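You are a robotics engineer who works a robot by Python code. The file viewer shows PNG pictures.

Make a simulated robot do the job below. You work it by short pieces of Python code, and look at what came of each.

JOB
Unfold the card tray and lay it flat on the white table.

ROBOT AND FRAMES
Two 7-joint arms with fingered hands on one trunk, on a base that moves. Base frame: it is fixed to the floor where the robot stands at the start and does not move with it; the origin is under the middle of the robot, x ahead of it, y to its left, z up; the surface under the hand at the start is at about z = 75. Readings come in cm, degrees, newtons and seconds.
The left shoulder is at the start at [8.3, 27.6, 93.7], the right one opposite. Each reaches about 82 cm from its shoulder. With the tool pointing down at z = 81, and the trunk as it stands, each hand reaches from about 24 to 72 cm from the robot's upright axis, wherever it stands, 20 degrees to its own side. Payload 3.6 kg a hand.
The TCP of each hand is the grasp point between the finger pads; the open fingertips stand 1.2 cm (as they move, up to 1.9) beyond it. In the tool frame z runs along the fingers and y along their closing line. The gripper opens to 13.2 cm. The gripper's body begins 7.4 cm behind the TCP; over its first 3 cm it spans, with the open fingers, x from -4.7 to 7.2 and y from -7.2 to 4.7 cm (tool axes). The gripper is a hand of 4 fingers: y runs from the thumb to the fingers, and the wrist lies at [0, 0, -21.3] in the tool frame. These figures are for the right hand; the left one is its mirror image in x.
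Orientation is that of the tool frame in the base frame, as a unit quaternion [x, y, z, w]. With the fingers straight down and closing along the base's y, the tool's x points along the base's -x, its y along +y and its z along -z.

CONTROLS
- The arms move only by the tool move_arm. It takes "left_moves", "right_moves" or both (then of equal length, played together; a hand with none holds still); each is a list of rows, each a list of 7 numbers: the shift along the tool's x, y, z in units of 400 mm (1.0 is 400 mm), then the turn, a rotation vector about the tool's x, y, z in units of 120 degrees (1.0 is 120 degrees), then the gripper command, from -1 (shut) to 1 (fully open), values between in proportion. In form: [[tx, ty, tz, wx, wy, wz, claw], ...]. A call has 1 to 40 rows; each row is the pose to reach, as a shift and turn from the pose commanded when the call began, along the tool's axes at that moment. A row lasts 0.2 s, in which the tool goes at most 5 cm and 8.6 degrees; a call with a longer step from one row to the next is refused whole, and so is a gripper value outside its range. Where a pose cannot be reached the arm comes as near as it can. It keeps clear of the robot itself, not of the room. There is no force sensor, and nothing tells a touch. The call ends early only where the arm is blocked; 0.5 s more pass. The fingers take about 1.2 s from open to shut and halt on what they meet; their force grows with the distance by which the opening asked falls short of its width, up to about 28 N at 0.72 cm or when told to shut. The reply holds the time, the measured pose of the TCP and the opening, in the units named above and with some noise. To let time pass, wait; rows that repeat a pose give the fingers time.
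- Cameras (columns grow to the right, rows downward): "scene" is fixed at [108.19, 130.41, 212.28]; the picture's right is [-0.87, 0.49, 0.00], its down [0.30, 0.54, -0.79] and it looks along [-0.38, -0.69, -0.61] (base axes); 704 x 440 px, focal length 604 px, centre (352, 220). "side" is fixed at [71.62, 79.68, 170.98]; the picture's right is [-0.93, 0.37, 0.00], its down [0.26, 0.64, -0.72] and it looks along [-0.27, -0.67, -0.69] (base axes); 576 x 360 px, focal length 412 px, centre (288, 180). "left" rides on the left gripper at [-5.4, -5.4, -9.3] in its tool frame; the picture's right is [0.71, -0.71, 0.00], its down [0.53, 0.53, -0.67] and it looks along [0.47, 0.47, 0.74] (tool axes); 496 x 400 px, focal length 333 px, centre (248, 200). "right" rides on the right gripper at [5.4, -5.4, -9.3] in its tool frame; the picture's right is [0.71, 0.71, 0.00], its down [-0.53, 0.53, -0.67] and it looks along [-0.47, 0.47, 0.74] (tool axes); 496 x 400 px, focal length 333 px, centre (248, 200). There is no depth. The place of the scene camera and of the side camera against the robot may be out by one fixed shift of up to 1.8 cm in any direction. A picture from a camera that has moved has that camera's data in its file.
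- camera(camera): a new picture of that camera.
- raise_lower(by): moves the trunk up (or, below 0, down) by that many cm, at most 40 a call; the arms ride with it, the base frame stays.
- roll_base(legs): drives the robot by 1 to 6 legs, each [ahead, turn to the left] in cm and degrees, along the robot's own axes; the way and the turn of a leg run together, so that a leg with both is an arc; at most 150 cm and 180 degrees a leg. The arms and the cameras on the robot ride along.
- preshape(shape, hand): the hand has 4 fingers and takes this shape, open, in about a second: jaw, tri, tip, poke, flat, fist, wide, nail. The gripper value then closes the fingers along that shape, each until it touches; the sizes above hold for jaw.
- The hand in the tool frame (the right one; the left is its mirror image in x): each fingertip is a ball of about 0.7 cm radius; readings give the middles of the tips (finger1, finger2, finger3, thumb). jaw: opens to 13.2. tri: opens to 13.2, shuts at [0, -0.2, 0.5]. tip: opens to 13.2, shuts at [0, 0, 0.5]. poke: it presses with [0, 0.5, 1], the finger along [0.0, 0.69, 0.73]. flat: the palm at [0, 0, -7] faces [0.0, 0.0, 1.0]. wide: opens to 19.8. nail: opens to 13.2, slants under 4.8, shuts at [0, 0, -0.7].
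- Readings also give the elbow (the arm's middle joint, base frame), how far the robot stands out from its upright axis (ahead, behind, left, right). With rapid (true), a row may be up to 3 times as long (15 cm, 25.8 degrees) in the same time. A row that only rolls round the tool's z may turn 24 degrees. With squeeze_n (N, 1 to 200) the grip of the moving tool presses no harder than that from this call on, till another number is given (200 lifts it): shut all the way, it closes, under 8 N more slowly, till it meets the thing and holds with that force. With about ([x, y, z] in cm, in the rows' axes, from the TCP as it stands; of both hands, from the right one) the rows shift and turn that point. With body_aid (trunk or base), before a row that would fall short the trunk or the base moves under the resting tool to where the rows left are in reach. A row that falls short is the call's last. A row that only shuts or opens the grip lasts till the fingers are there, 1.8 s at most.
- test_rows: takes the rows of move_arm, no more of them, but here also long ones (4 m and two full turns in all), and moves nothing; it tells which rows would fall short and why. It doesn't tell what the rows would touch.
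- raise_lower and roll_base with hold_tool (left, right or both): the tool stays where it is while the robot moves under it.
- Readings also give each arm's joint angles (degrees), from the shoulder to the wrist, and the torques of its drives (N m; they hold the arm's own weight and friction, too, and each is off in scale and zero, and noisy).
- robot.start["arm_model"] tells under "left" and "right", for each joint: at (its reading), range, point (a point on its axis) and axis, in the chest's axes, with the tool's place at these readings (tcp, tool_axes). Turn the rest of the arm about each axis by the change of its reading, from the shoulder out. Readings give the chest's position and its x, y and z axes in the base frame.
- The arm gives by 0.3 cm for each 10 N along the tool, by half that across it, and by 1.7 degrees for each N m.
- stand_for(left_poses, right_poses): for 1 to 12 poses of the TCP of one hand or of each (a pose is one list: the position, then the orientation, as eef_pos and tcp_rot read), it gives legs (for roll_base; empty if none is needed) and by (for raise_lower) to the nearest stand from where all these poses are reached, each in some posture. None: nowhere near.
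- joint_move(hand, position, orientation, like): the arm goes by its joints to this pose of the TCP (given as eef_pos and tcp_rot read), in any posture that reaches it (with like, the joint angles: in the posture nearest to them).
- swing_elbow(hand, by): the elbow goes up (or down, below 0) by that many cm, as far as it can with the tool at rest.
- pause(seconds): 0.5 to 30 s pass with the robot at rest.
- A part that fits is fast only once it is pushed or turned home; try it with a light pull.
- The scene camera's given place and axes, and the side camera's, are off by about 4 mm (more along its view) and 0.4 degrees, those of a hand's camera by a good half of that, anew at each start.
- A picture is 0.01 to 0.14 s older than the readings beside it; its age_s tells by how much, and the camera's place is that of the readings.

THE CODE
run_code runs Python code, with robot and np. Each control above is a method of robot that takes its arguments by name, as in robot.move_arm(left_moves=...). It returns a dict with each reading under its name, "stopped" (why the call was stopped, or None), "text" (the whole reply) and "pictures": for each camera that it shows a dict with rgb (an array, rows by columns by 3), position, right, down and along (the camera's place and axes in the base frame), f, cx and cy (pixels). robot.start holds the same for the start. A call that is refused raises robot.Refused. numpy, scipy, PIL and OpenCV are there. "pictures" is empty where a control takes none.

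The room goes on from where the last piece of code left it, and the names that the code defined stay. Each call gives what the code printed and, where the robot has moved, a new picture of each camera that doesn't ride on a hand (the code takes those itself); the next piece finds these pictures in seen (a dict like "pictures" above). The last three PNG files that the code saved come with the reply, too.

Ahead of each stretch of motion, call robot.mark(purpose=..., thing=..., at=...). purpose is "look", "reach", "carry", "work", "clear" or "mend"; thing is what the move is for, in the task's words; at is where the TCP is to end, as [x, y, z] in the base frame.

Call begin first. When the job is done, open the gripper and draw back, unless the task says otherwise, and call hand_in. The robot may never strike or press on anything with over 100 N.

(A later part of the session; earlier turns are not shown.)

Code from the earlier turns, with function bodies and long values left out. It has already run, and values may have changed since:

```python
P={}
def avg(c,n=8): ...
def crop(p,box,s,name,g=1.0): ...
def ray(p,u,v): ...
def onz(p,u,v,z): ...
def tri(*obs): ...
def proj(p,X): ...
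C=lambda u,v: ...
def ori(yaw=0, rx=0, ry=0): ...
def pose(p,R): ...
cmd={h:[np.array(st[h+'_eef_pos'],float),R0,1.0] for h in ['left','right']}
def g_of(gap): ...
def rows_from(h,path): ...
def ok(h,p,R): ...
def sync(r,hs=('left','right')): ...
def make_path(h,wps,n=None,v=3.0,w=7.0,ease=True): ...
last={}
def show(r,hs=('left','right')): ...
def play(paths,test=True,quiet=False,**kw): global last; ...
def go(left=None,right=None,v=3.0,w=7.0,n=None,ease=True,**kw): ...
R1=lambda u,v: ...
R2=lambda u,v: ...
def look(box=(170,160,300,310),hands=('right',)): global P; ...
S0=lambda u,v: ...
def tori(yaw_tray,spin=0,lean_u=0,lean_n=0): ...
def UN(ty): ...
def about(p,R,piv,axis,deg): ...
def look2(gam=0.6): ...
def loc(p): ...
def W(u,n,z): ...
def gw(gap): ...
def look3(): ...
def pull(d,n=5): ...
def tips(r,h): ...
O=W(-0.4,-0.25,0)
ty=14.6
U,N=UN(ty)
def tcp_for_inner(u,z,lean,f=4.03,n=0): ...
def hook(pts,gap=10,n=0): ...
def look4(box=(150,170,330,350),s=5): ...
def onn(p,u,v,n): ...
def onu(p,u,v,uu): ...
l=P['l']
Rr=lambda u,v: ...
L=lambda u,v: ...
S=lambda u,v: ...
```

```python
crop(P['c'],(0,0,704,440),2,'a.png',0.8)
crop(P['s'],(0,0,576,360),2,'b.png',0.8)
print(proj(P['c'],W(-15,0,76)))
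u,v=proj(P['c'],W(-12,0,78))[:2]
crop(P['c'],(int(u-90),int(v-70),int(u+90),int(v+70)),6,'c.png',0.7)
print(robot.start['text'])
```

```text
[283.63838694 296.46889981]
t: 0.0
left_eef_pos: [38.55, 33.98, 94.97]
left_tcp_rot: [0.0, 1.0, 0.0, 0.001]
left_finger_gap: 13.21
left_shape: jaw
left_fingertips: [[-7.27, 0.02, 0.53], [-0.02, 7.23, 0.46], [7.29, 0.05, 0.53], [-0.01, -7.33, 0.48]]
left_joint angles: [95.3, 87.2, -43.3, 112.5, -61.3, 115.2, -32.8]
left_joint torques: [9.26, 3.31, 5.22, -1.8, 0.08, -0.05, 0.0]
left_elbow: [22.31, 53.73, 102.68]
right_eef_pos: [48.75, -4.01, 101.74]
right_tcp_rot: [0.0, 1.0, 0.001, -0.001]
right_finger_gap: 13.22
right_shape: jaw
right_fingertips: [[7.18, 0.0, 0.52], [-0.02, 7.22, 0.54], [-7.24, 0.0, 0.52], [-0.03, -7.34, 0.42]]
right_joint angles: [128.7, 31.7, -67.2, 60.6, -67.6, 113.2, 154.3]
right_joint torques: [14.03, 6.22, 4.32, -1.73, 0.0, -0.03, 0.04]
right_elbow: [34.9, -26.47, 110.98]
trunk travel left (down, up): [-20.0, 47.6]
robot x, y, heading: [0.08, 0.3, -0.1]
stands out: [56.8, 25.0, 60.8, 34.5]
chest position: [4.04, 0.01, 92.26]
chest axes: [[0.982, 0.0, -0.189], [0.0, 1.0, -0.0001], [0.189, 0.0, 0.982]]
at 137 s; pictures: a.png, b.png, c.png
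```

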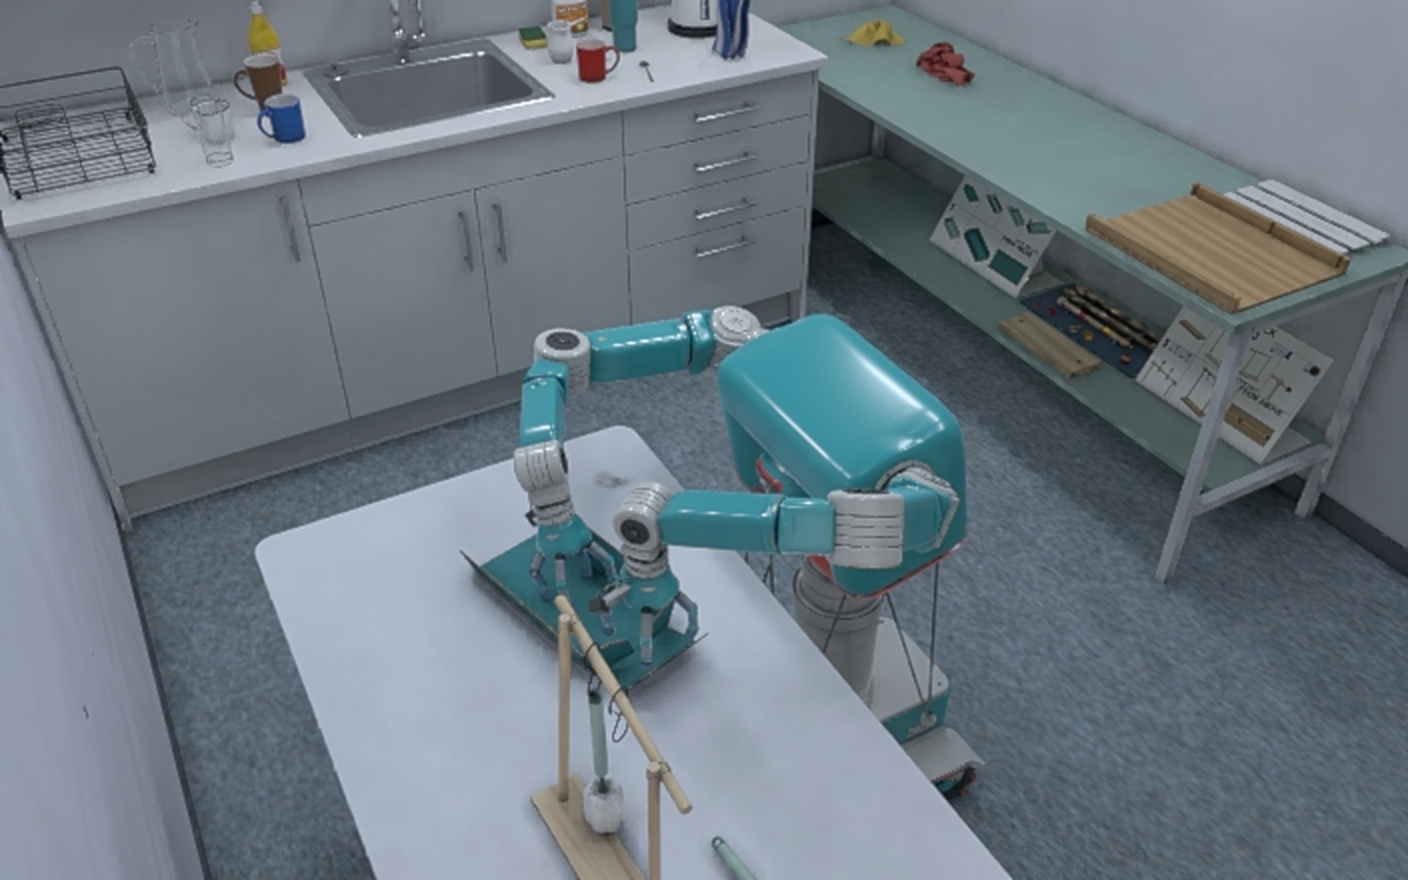

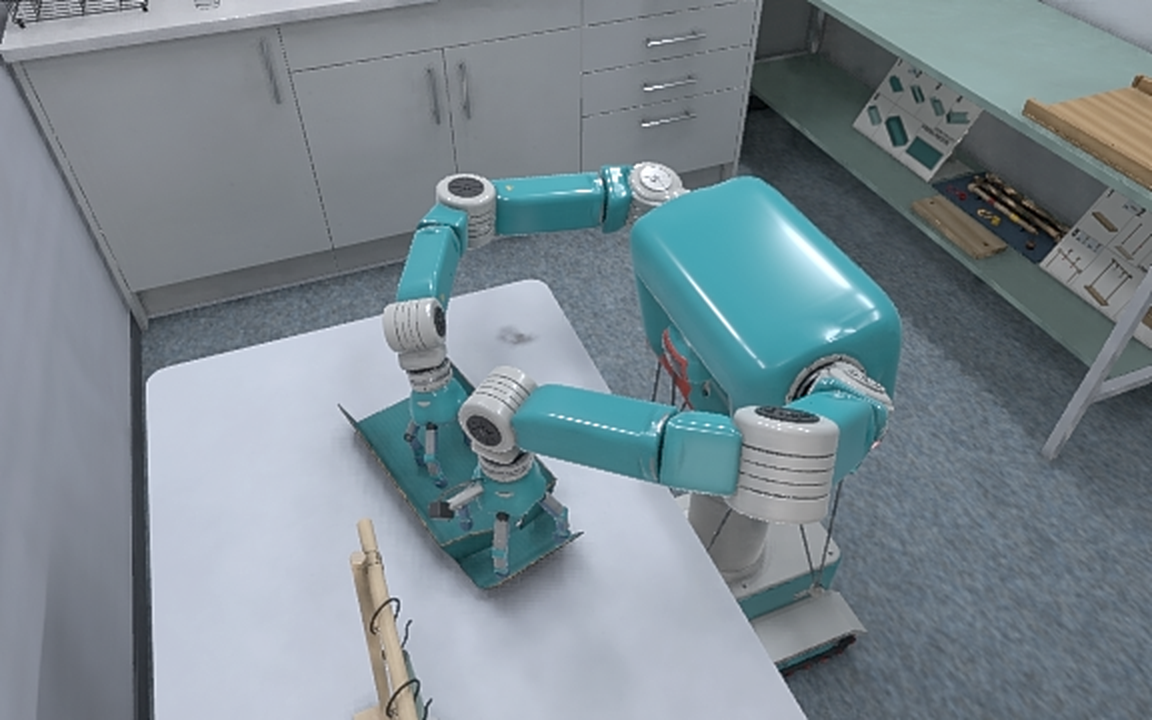

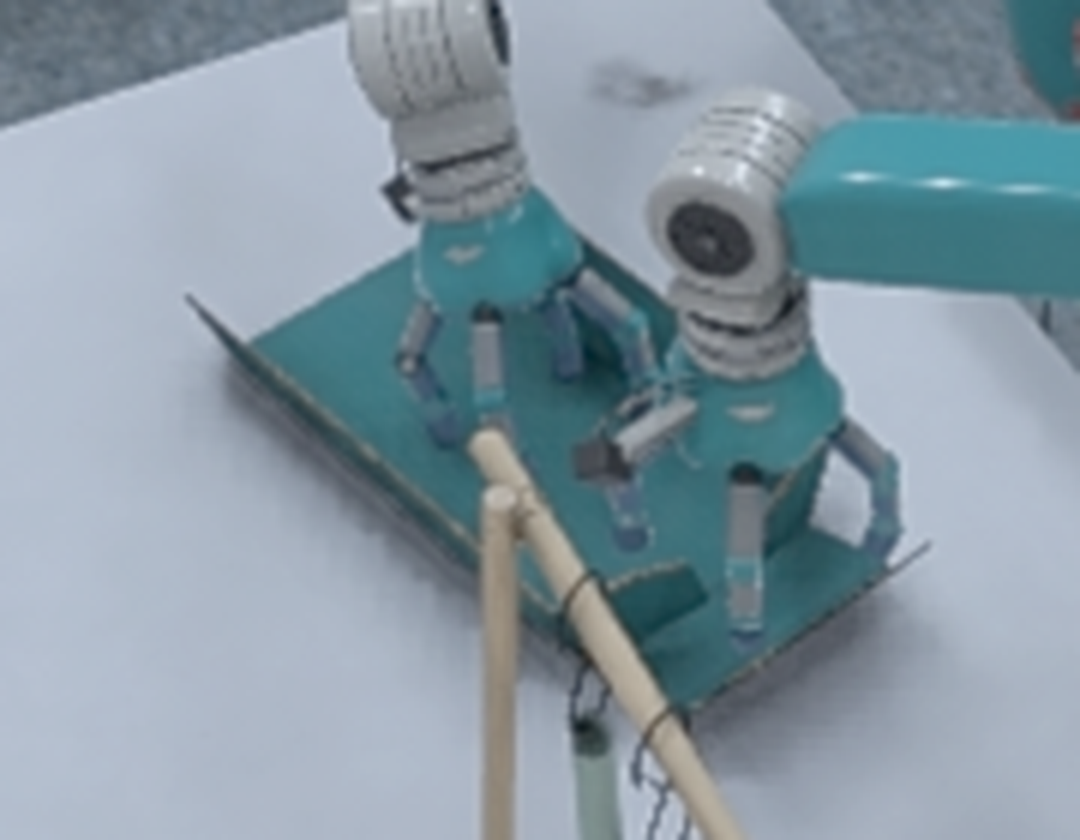

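```python
s=avg('side',30); c=avg('scene',30)
crop(s,(420,22,500,98),12,'a.png',0.7)
crop(c,(458,82,535,155),12,'b.png',0.7)
```

```text
at 137 s; pictures: a.png, b.png
```

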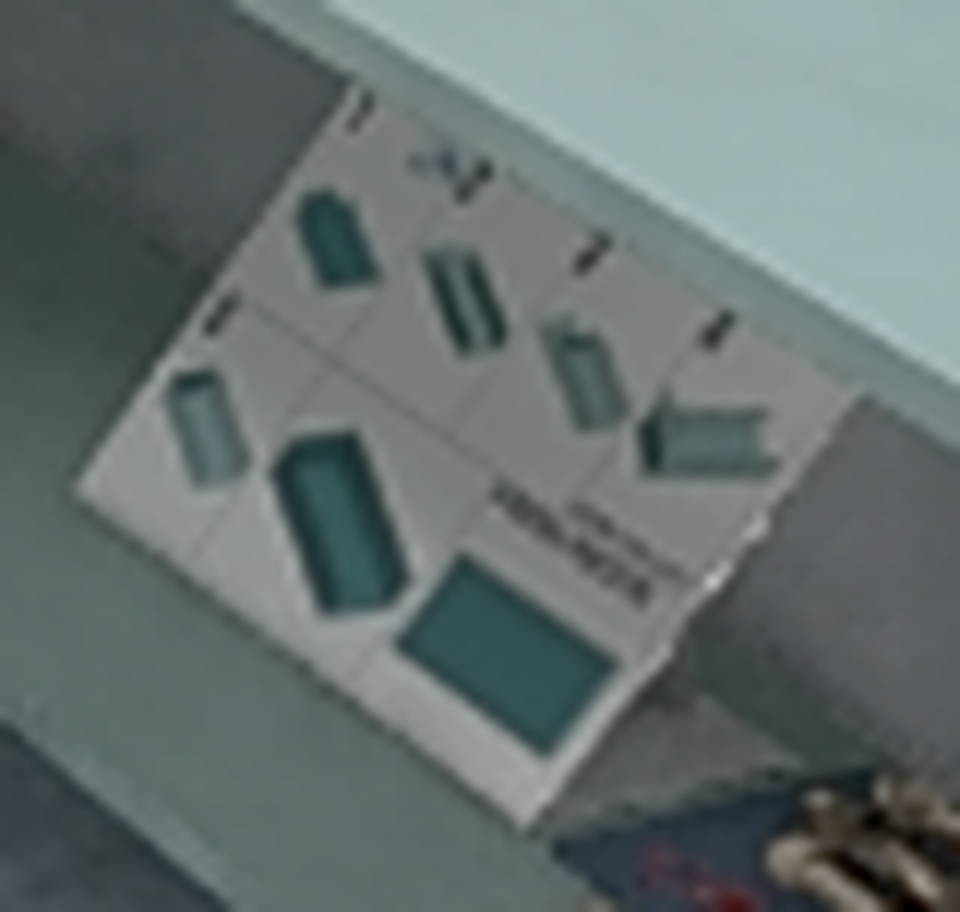

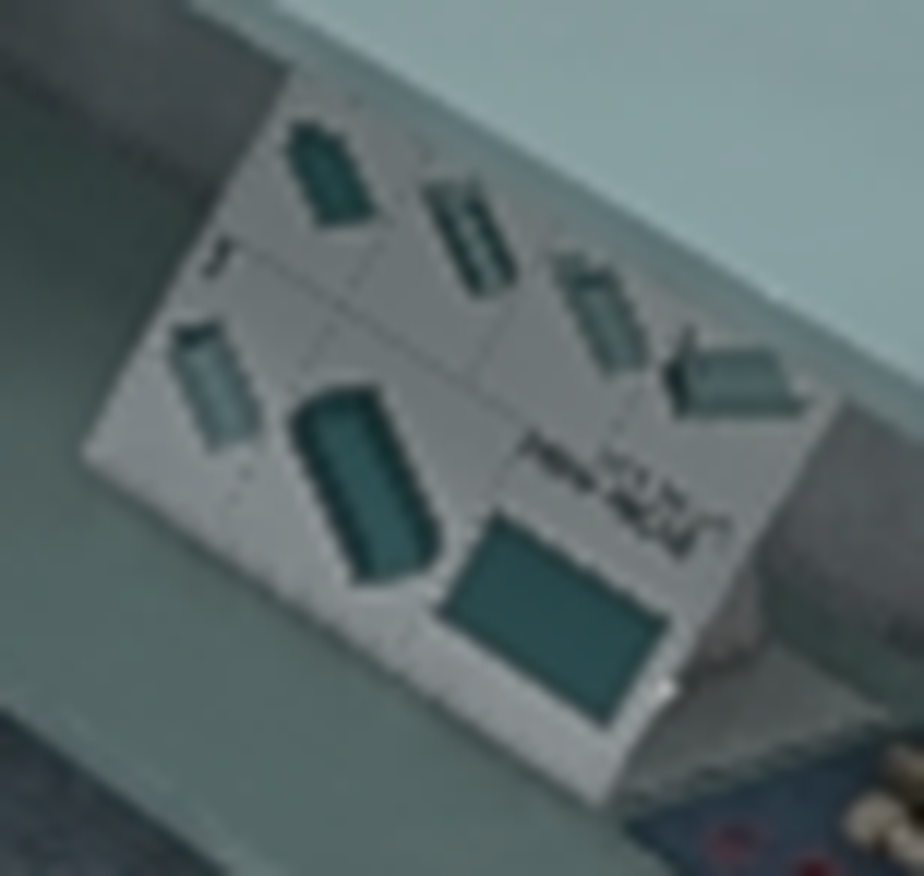

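```python
crop(P['r'],(130,200,380,360),4,'a.png',0.6)
crop(P['l'],(280,0,480,280),4,'b.png',0.6)
r=robot.camera(camera='left')
print(r['text'])
```

```text
taken
at 137 s; pictures: a.png, b.png
```

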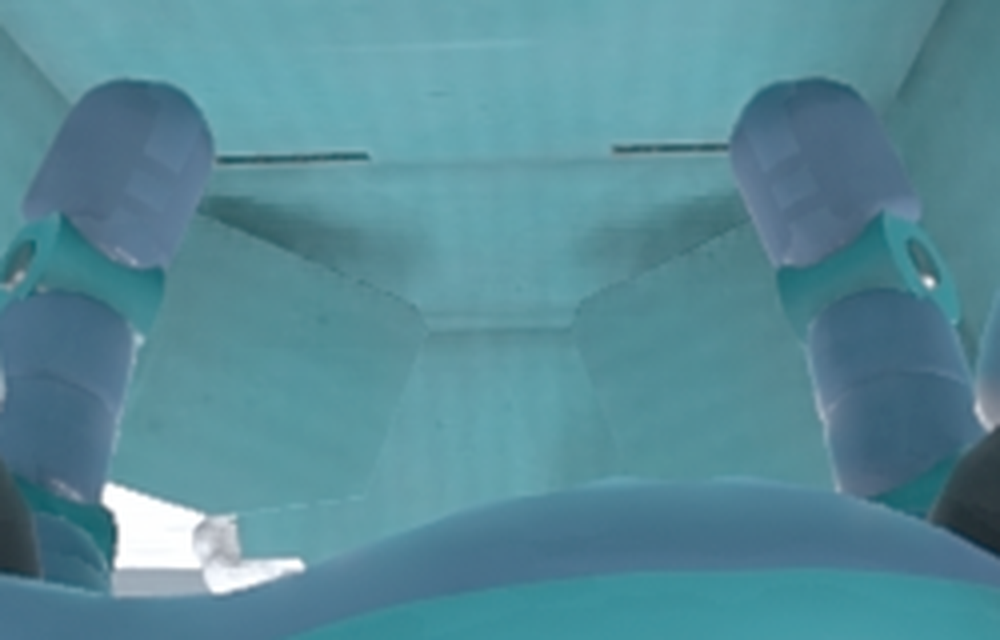

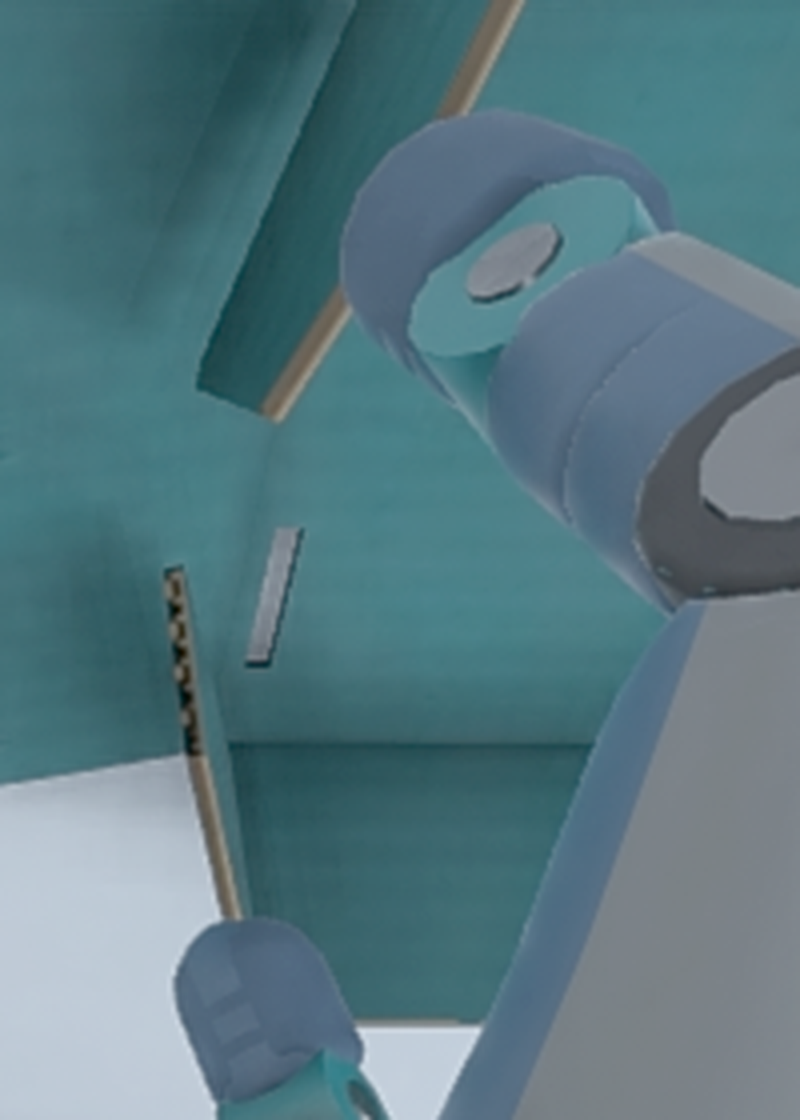

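```python
am=robot.start['arm_model']
for h in am:
    js=am[h]
    print(h, js if not isinstance(js,dict) else {k:(v if k!='joints' else [(j['at'],j['range']) for j in v]) for k,v in js.items()})
print(last['text'])
for spin in (0,90):
    wp=[(W(-1.3,0,83.5),tori(ty,spin,0),0.0),(W(-1.3,0,78.4),tori(ty,spin,0),0.0),(W(3,0,77.4),tori(ty,spin,0),0.0)]
    n=make_path('left',wp); pth=make_path('left',wp,n)
    print(spin,robot.test_rows(left_moves=rows_from('left',pth))['text'])
```

```text
left {'at': [95.32, 87.18, -43.3, 112.46, -61.32, 115.23, -32.76], 'range': [[-66.0, 170.0], [-23.0, 147.0], [-147.0, 147.0], [2.0, 144.0], [-164.0, 164.0], [-115.0, 115.0], [-172.0, 172.0]], 'point': [[1.88, 21.45, 0.14], [3.88, 27.61, 2.24], [7.06, 35.92, 5.12], [16.17, 53.99, 13.84], [21.41, 48.87, 20.14], [29.24, 33.97, 30.15], [30.28, 33.97, 24.75]], 'axis': [[0.0003, -0.9553, -0.2956], [-0.0937, -0.2943, 0.9511], [-0.3404, -0.8883, -0.3084], [0.7452, -0.0548, -0.6646], [-0.3999, 0.7608, -0.5111], [0.8258, 0.541, 0.1592], [-0.1892, -0.0001, 0.9819]], 'slides': [False, False, False, False, False, False, False], 'tcp': [33.27, 33.97, 9.25], 'tool_axes': [[-0.9819, 0.0001, -0.1892], [0.0001, 1.0, 0.0001], [0.1892, 0.0001, -0.9819]]}
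right {'at': [128.67, 31.68, -67.19, 60.62, -67.63, 113.21, 154.33], 'range': [[-66.0, 170.0], [-23.0, 147.0], [-147.0, 147.0], [2.0, 144.0], [-164.0, 164.0], [-115.0, 115.0], [-172.0, 172.0]], 'point': [[1.88, -21.46, 0.13], [3.44, -27.3, 3.25], [10.51, -27.87, 9.36], [26.83, -26.31, 24.09], [31.75, -20.24, 29.78], [37.94, -4.02, 38.84], [38.98, -4.02, 33.43]], 'axis': [[-0.0003, -0.9554, 0.2955], [0.6256, -0.2307, -0.7453], [0.7553, -0.0603, 0.6527], [-0.6525, -0.1639, 0.7399], [0.3163, 0.8284, 0.4624], [-0.8851, 0.433, -0.1703], [0.189, 0.0002, -0.982]], 'slides': [False, False, False, False, False, False, False], 'tcp': [41.97, -4.01, 17.93], 'tool_axes': [[-0.982, -0.0001, -0.189], [-0.0001, 1.0, 0.0001], [0.189, 0.0002, -0.982]]}
t: 137.2
left_eef_pos: [57.64, 21.97, 86.2]
left_tcp_rot: [-0.496, 0.868, 0.0, 0.0]
left_finger_gap: 9.86
left_shape: jaw
left_fingertips: [[-5.74, -0.04, 0.54], [0.03, 5.54, 0.52], [5.59, 0.02, 0.5], [0.01, -5.63, 0.53]]
left_joint angles: [133.8, 62.6, -111.5, 97.2, -56.2, 77.6, 19.1]
left_joint torques: [12.56, 1.2, 5.41, -2.51, 0.0, -0.12, 0.05]
left_elbow: [37.42, 42.0, 112.29]
right_eef_pos: [59.99, 1.68, 77.9]
right_tcp_rot: [-0.452, 0.873, 0.175, 0.055]
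right_finger_gap: 9.02
right_shape: wide
right_fingertips: [[5.13, 0.05, 0.5], [-0.06, 5.07, 0.45], [-5.14, 0.01, 0.58], [-0.06, -5.24, 0.49]]
right_joint angles: [102.5, 33.3, -74.1, 77.9, -72.4, 73.7, 99.7]
right_joint torques: [7.34, 2.83, -1.24, 0.54, -0.21, 0.55, -0.06]
right_elbow: [47.39, -31.14, 97.4]
left joints allow a turn about the tool's z of: [200.0, -170.0]
trunk travel left (down, up): [-20.0, 47.6]
robot x, y, heading: [7.85, 0.13, 0.1]
stands out: [60.2, 25.0, 49.8, 37.3]
chest position: [11.68, 0.1, 92.28]
chest axes: [[0.9821, -0.0001, -0.1882], [0.0, 1.0, -0.0001], [0.1882, 0.0001, 0.9821]]
0 every row is in reach
left fingertips at the last pose, as now bent (base frame): [[61.9, 19.9, 77.0], [55.0, 23.9, 77.0], [51.0, 17.1, 77.1], [57.8, 13.1, 77.1]]
90 every row is in reach
left fingertips at the last pose, as now bent (base frame): [[55.0, 24.0, 77.0], [51.0, 17.1, 77.1], [57.8, 13.1, 77.1], [61.8, 19.9, 77.0]]
at 137 s; pictures: scene, side
```

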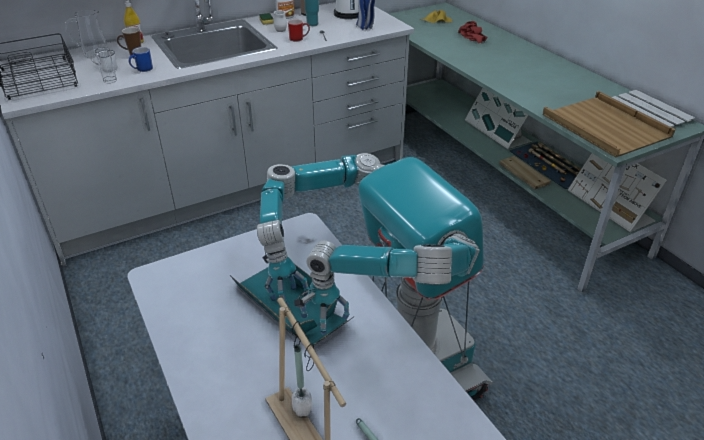

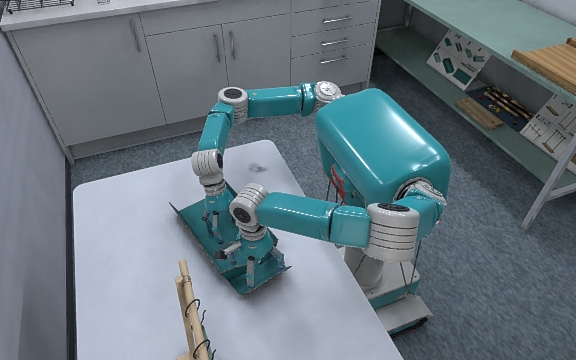

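```python
robot.mark(purpose='reach',thing='card tray (ears)',at=W(-1.2,0,78.4).tolist())
r=robot.preshape(shape='wide',hand='left'); cmd['left'][2]=1.0
print(r['left_fingertips'],r['left_finger_gap'])
R90=tori(ty,90,0)
r=go(left=[(W(-1.2,0,84.0),R90,gw(6.8))],n=7)
print(r['left_fingertips'],tips(r,'left'))
look4()
```

```text
[[-10.1, -0.01, -1.58], [0.06, 10.22, -1.58], [10.44, -0.07, -1.66], [-0.02, -10.28, -1.7]] 19.46
left pos [57.4  14.43 84.23] err [-0.11  0.01  0.23] rot err [ 0.1 -0.1  0. ] gap 10.05
   tips [[56.16, 19.29, 83.71], [52.28, 13.1, 83.67], [58.66, 9.5, 83.72], [63.08, 15.95, 83.73]]
   q [137.6, 49.5, -117.3, 94.6, -49.7, 69.4, 68.4] tau [14.0, 2.55, 5.12, -3.31, 0.11, 0.07, -0.04] elbow [39.36, 35.22, 113.66]
t 140.0 stopped: None
[[-5.01, -0.03, 0.53], [-0.01, 5.29, 0.55], [5.09, 0.03, 0.5], [-0.03, -5.88, 0.51]] [[3.84, -0.07, 83.71], [-1.16, -5.39, 83.67], [-6.26, -0.13, 83.72], [-1.13, 5.78, 83.73]]
at 140 s; pictures: scene, side, a.png, b.png, c.png
```

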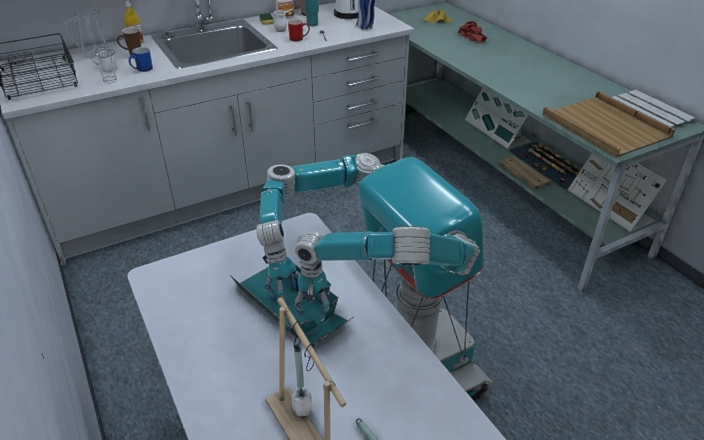

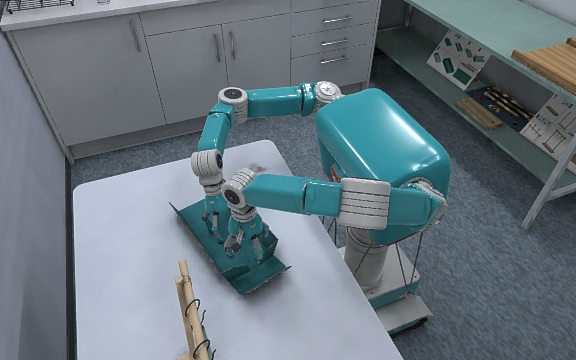

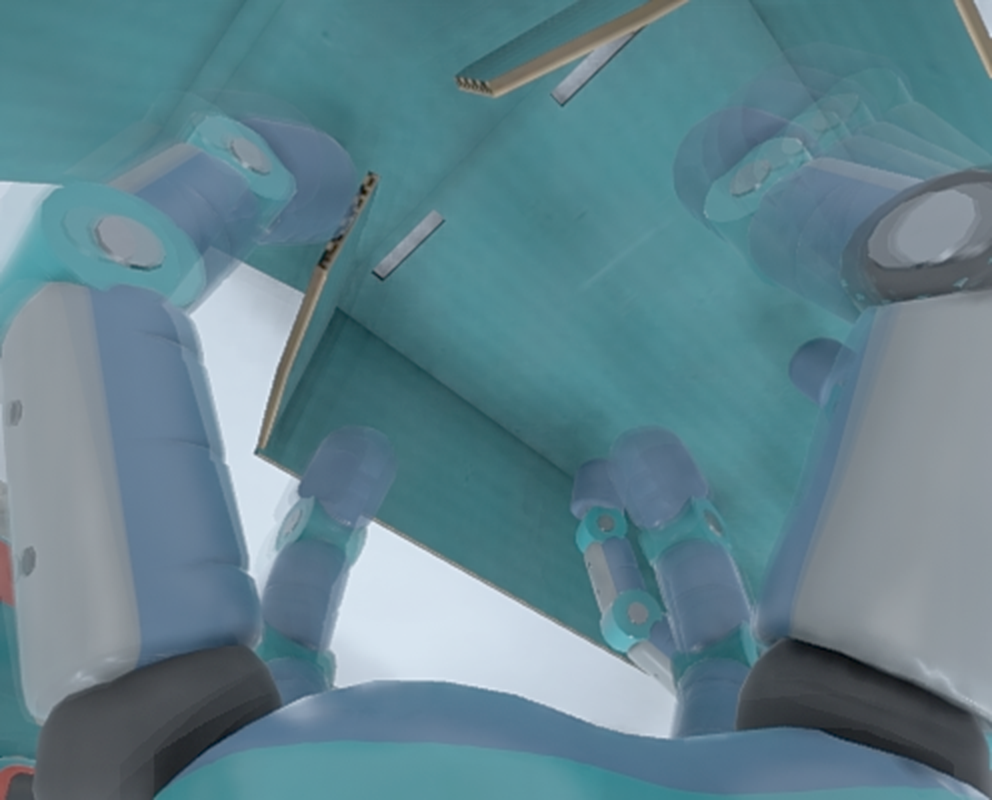

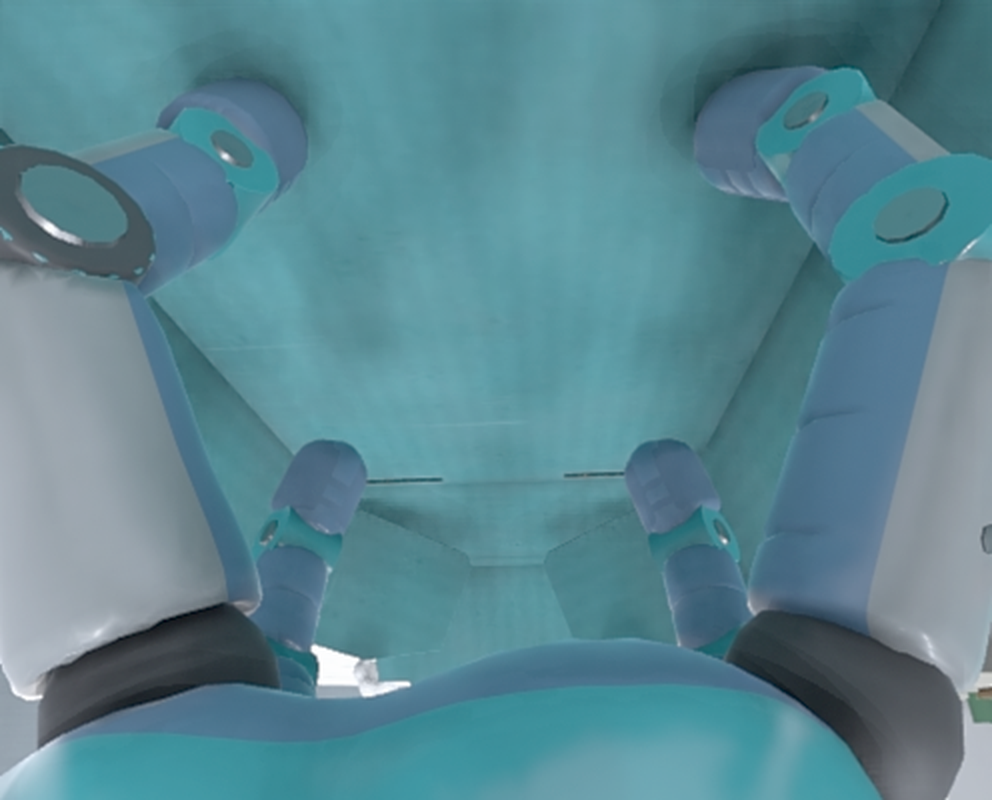

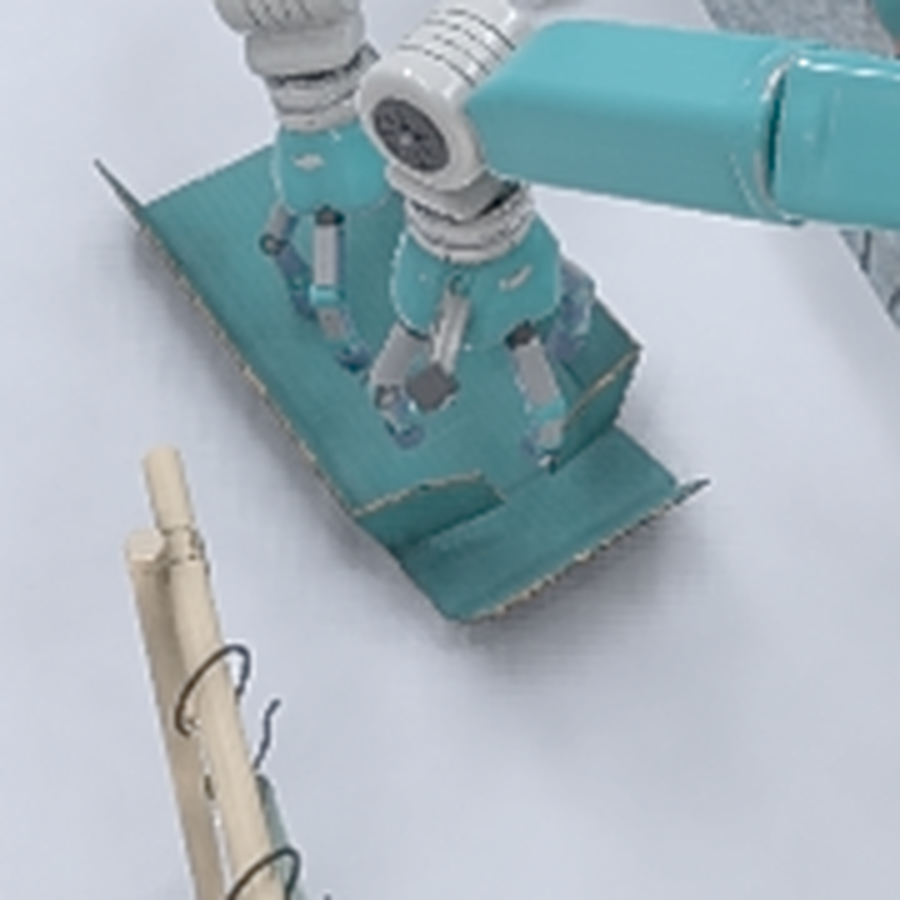

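```python
P['l']=avg('left',4)
print('near corner',loc(onz(P['l'],339/2,310/2,75.3)),'near crease',loc(onz(P['l'],565/2,470/2,75.3)),'far crease',loc(onz(P['l'],750/2,5/2,75.3)),loc(onz(P['l'],800/2,78/2,75.3)))
print('slots',loc(onz(P['l'],441/2,215/2,75.3)),loc(onz(P['l'],558/2,101/2,75.3)))
def zt(r): return 0.5 if r<=7.3 else 0.5-0.55*(r-7.3)-0.057*(r-7.3)**2
def spread(c,r,z,R=R90,n=0): return (W(c,n,z+zt(r)-0.2),R,gw(2*r-1.4))
r=go(left=[spread(-1.2,4.1,78.1)],n=5,quiet=True)
robot.mark(purpose='work',thing='card tray (unfold the ears)',at=spread(2.6,7.0,77.5)[0].tolist())
r=go(left=[spread(0.6,4.3,78.0),spread(1.9,5.4,77.7),spread(2.6,7.0,77.5)],n=11)
print(r['left_fingertips'],tips(r,'left'))
look4()
```

```text
near corner [-0.88 -6.92 75.3 ] near crease [-11.91  -6.82  75.3 ] far crease [-2.65  7.12 75.3 ] [-5.    7.16 75.3 ]
slots [-1.02 -2.1  75.3 ] [-1.05  2.43 75.3 ]
left pos [56.53 18.07 78.05] err [-0.02 -0.03  0.25] rot err [ 0.2 -0.1 -0.1] gap 12.55
   tips [[54.77, 24.72, 77.47], [49.81, 16.3, 77.51], [58.26, 11.28, 77.38], [63.27, 19.88, 77.59]]
   q [133.7, 53.2, -122.4, 102.6, -55.9, 60.5, 69.5] tau [13.1, 1.83, 4.7, -2.54, 0.11, 0.03, 0.0] elbow [39.36, 37.57, 112.0]
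t 146.6 stopped: None
[[-6.88, 0.04, 0.6], [0.04, 6.95, 0.52], [7.01, 0.02, 0.65], [-0.07, -6.98, 0.48]] [[9.46, -0.05, 77.47], [2.55, -6.97, 77.51], [-4.43, -0.06, 77.38], [2.63, 6.96, 77.59]]
at 147 s; pictures: scene, side, a.png, b.png, c.png
```

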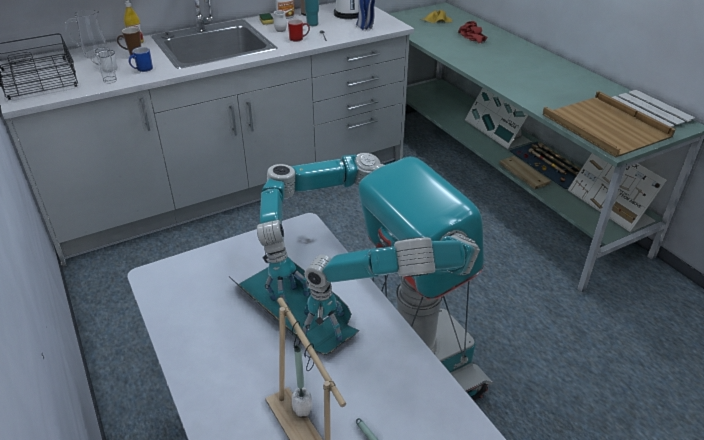

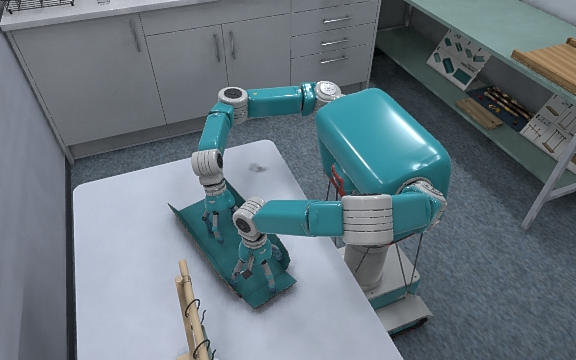

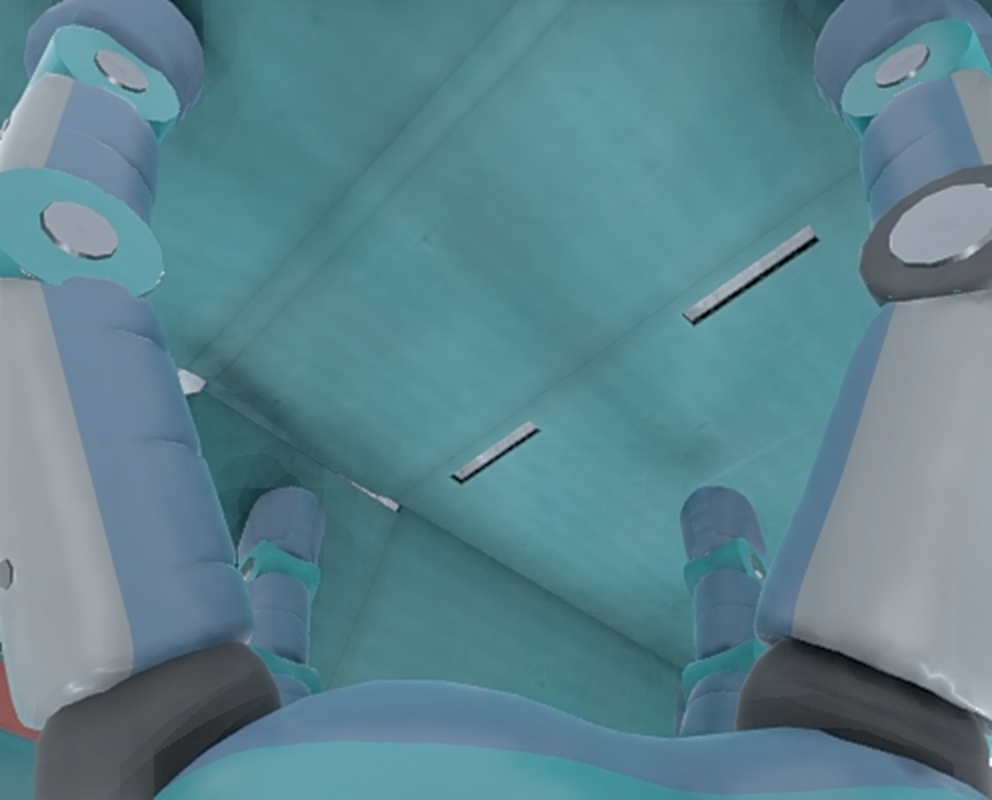

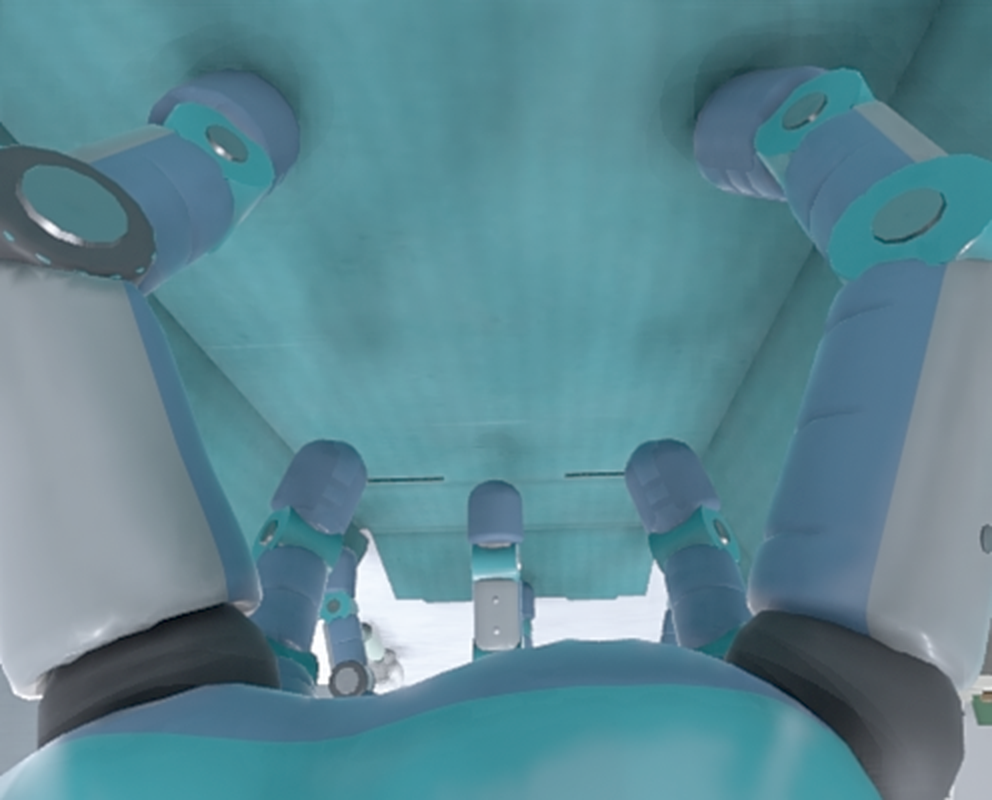

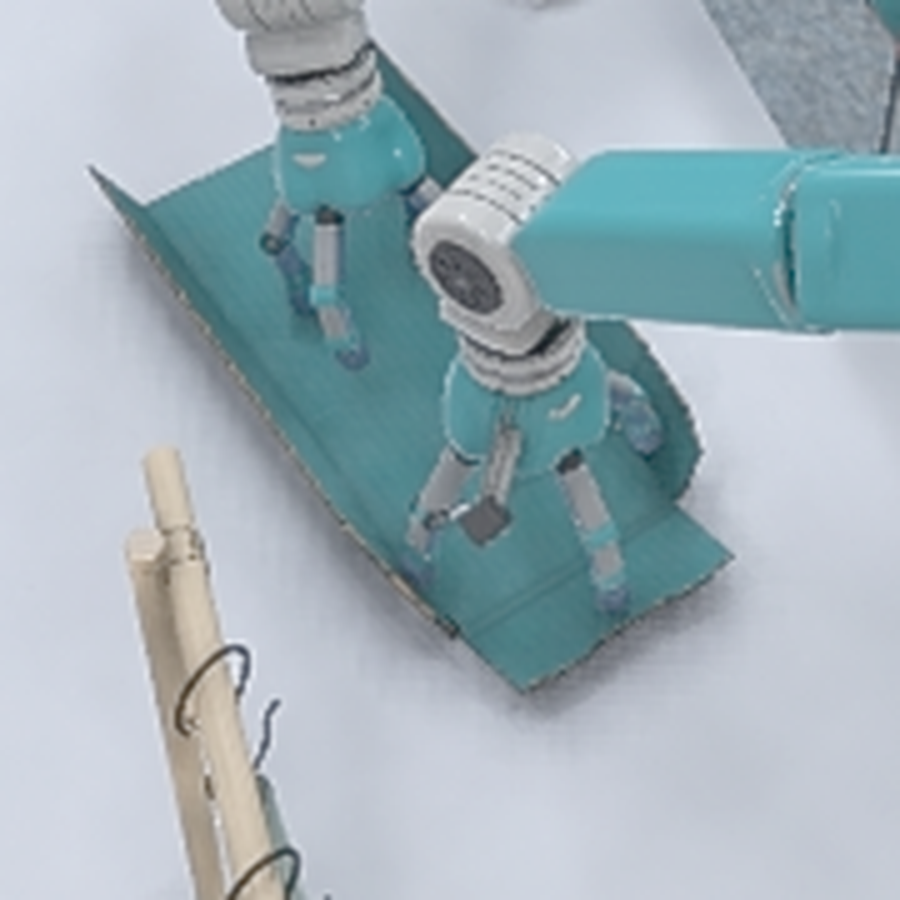

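```python
pR,RR,gR=cmd['right']
robot.mark(purpose='work',thing='card tray (unfold the ears past flat)',at=spread(2.7,8.8,77.4)[0].tolist())
r=go(left=[spread(2.7,8.8,77.4)],right=[(pR+[0,0,1.0],RR,gR)],n=6)
print(r['left_fingertips'],tips(r,'left'),tips(r,'right'))
look4()
```

```text
left pos [56.47 18.3  77.15] err [-0.05  0.1   0.4 ] rot err [ 0.3 -0.2 -0.1] gap 14.77
   tips [[54.36, 26.58, 77.47], [49.24, 16.48, 76.82], [58.22, 11.64, 76.71], [64.16, 20.31, 77.31]]
   q [132.9, 53.1, -122.8, 103.1, -56.9, 59.4, 69.9] tau [12.39, 0.61, 5.87, -2.0, 0.45, -1.14, 0.1] elbow [39.85, 37.91, 112.03]
right pos [59.92  1.5  78.05] err [ 0.02 -0.24  0.25] rot err [-0.6  0.4 -0. ] gap 9.22
   tips [[56.47, -2.73, 76.14], [55.82, 4.37, 78.99], [62.87, 5.68, 78.81], [64.0, -0.95, 76.15]]
   q [102.3, 33.4, -73.8, 77.8, -71.9, 73.9, 99.3] tau [13.99, 4.45, 4.48, -0.49, 0.28, -0.44, 0.02] elbow [46.83, -30.9, 96.86]
t 148.5 stopped: None
[[-8.54, -0.04, -0.29], [-0.05, 7.46, 0.29], [6.89, -0.02, 0.41], [-0.01, -7.95, -0.12]] [[11.35, 0.02, 77.47], [2.87, -7.48, 76.82], [-4.08, -0.01, 76.71], [2.81, 7.92, 77.31]] [[-17.54, -5.33, 76.14], [-10.5, -4.16, 78.99], [-11.02, 2.99, 78.81], [-17.72, 2.41, 76.15]]
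at 149 s; pictures: scene, side, a.png, b.png, c.png
```

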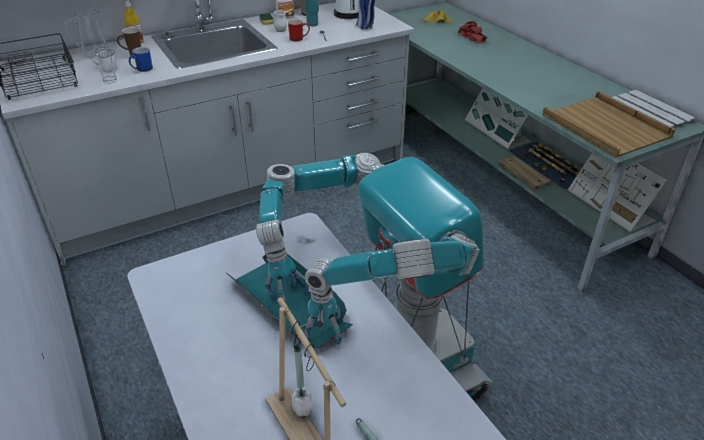

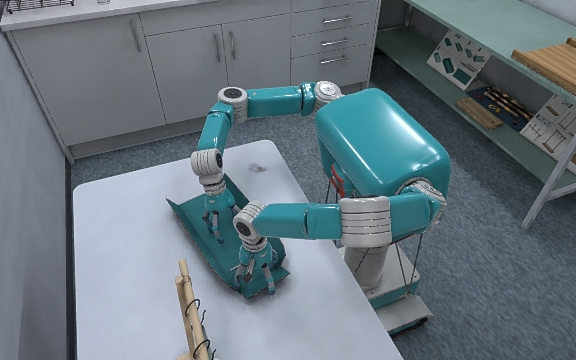

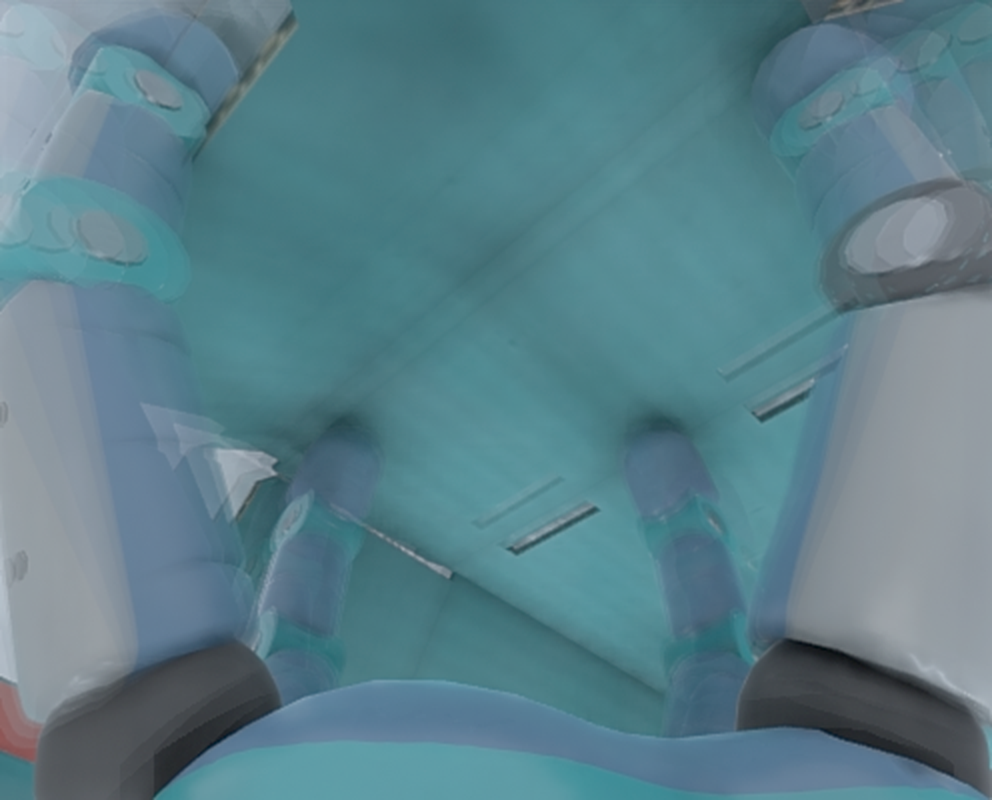

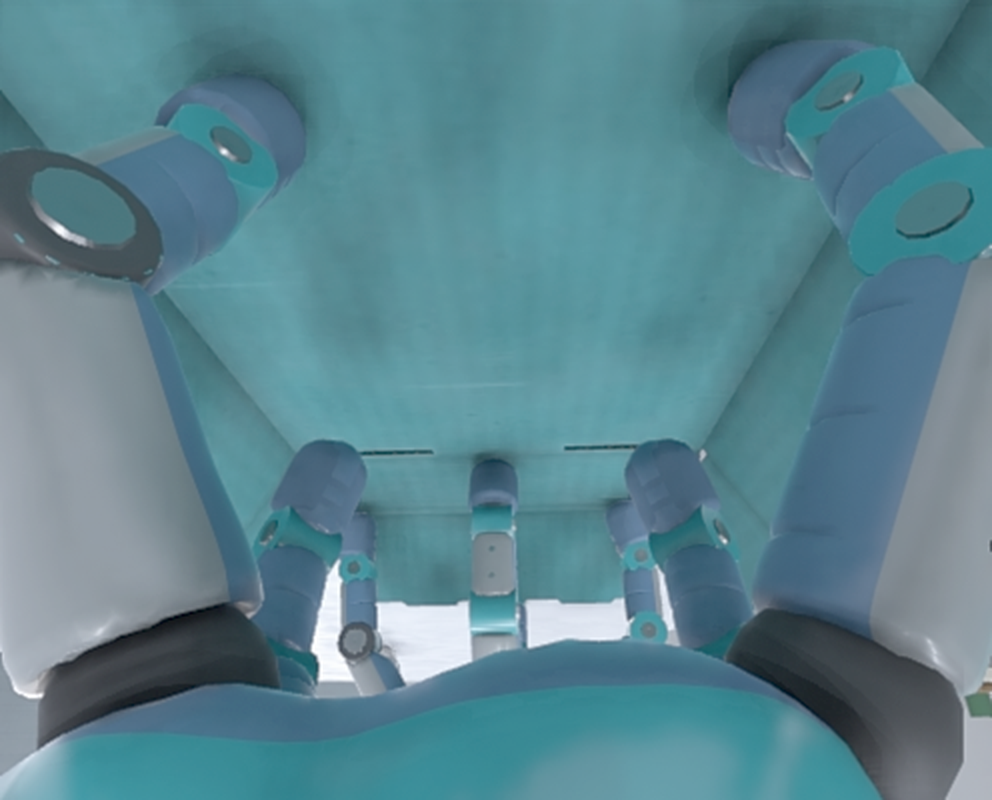

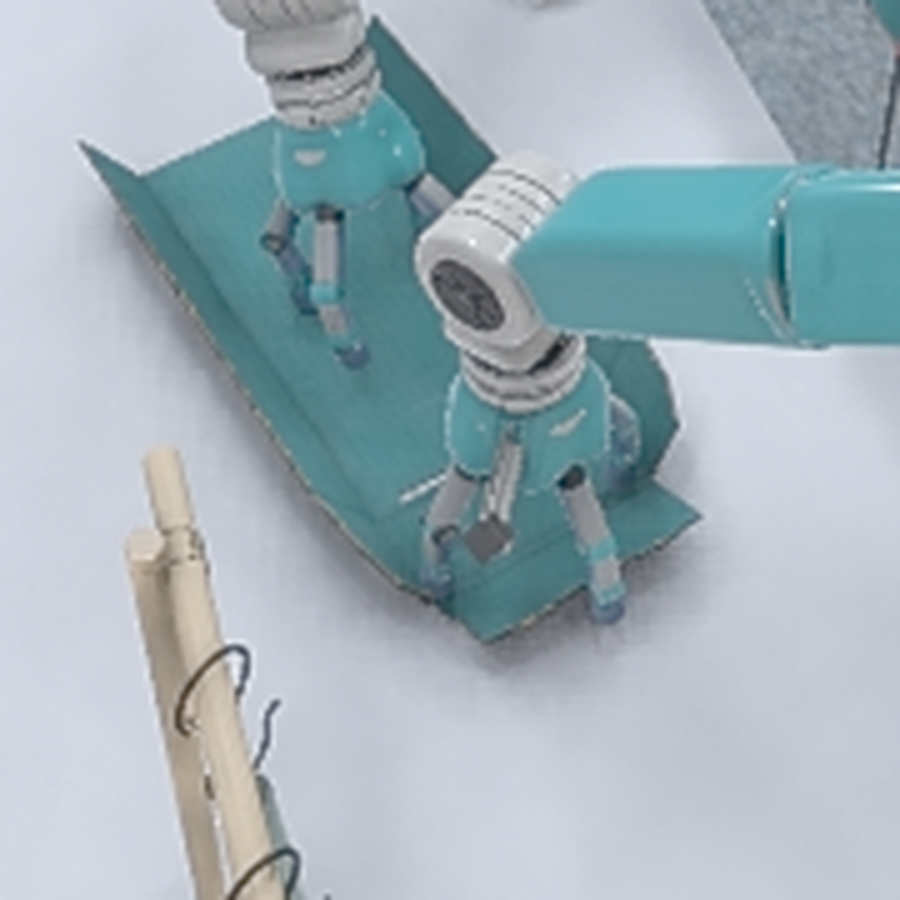

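```python
print(last['text'][-600:])
r=robot.pause(seconds=0.5); last=r
show(r); print(r['left_fingertips'],tips(r,'left'),tips(r,'right'))
look4()
```

```text
06, 5.07, 0.45], [-5.14, 0.01, 0.58], [-0.01, -5.09, 0.6]]
right_joint angles: [102.3, 33.4, -73.8, 77.8, -71.9, 73.9, 99.3]
right_joint torques: [13.99, 4.45, 4.48, -0.49, 0.28, -0.44, 0.02]
right_elbow: [46.83, -30.9, 96.86]
left joints allow a turn about the tool's z of: [250.0, -120.0]
right joints allow a turn about the tool's z of: [120.0, -270.0]
trunk travel left (down, up): [-20.0, 47.6]
robot x, y, heading: [7.85, 0.13, 0.1]
stands out: [58.8, 25.0, 45.2, 37.4]
chest position: [11.63, 0.08, 92.35]
chest axes: [[0.9823, -0.0001, -0.1876], [0.0, 1.0, -0.0001], [0.1876, 0.0001, 0.9823]]
left pos [56.58 18.19 76.92] err [ 0.06 -0.01  0.17] rot err [-0.  -0.  -0.1] gap 11.33
   tips [[54.86, 24.6, 76.15], [50.89, 16.63, 76.33], [58.09, 12.55, 76.29], [62.9, 19.82, 76.35]]
   q [132.8, 53.0, -122.8, 103.1, -56.9, 59.1, 70.0] tau [13.24, 1.89, 4.98, -2.24, -0.03, -0.15, 0.05] elbow [40.21, 37.87, 111.92]
right pos [59.98  1.79 77.91] err [0.08 0.05 0.11] rot err [-0.2  0.2  0. ] gap 7.1
   tips [[57.57, -1.14, 76.35], [56.71, 4.11, 78.54], [62.23, 5.12, 78.46], [63.42, -0.27, 76.38]]
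   q [102.1, 33.5, -73.9, 78.3, -72.2, 73.3, 99.5] tau [15.44, 6.0, 6.28, -0.65, 0.24, -0.35, -0.06] elbow [46.85, -31.11, 97.13]
t 149.6 stopped: None
[[-6.64, 0.05, 0.77], [0.08, 5.9, 0.59], [5.84, -0.05, 0.63], [0.01, -6.53, 0.57]] [[9.32, 0.01, 76.15], [2.6, -5.85, 76.33], [-3.16, 0.1, 76.29], [2.66, 6.58, 76.35]] [[-16.28, -3.86, 76.35], [-10.98, -3.37, 78.54], [-11.39, 2.23, 78.46], [-16.91, 2.02, 76.38]]
at 150 s; pictures: scene, side, a.png, b.png, c.png
```

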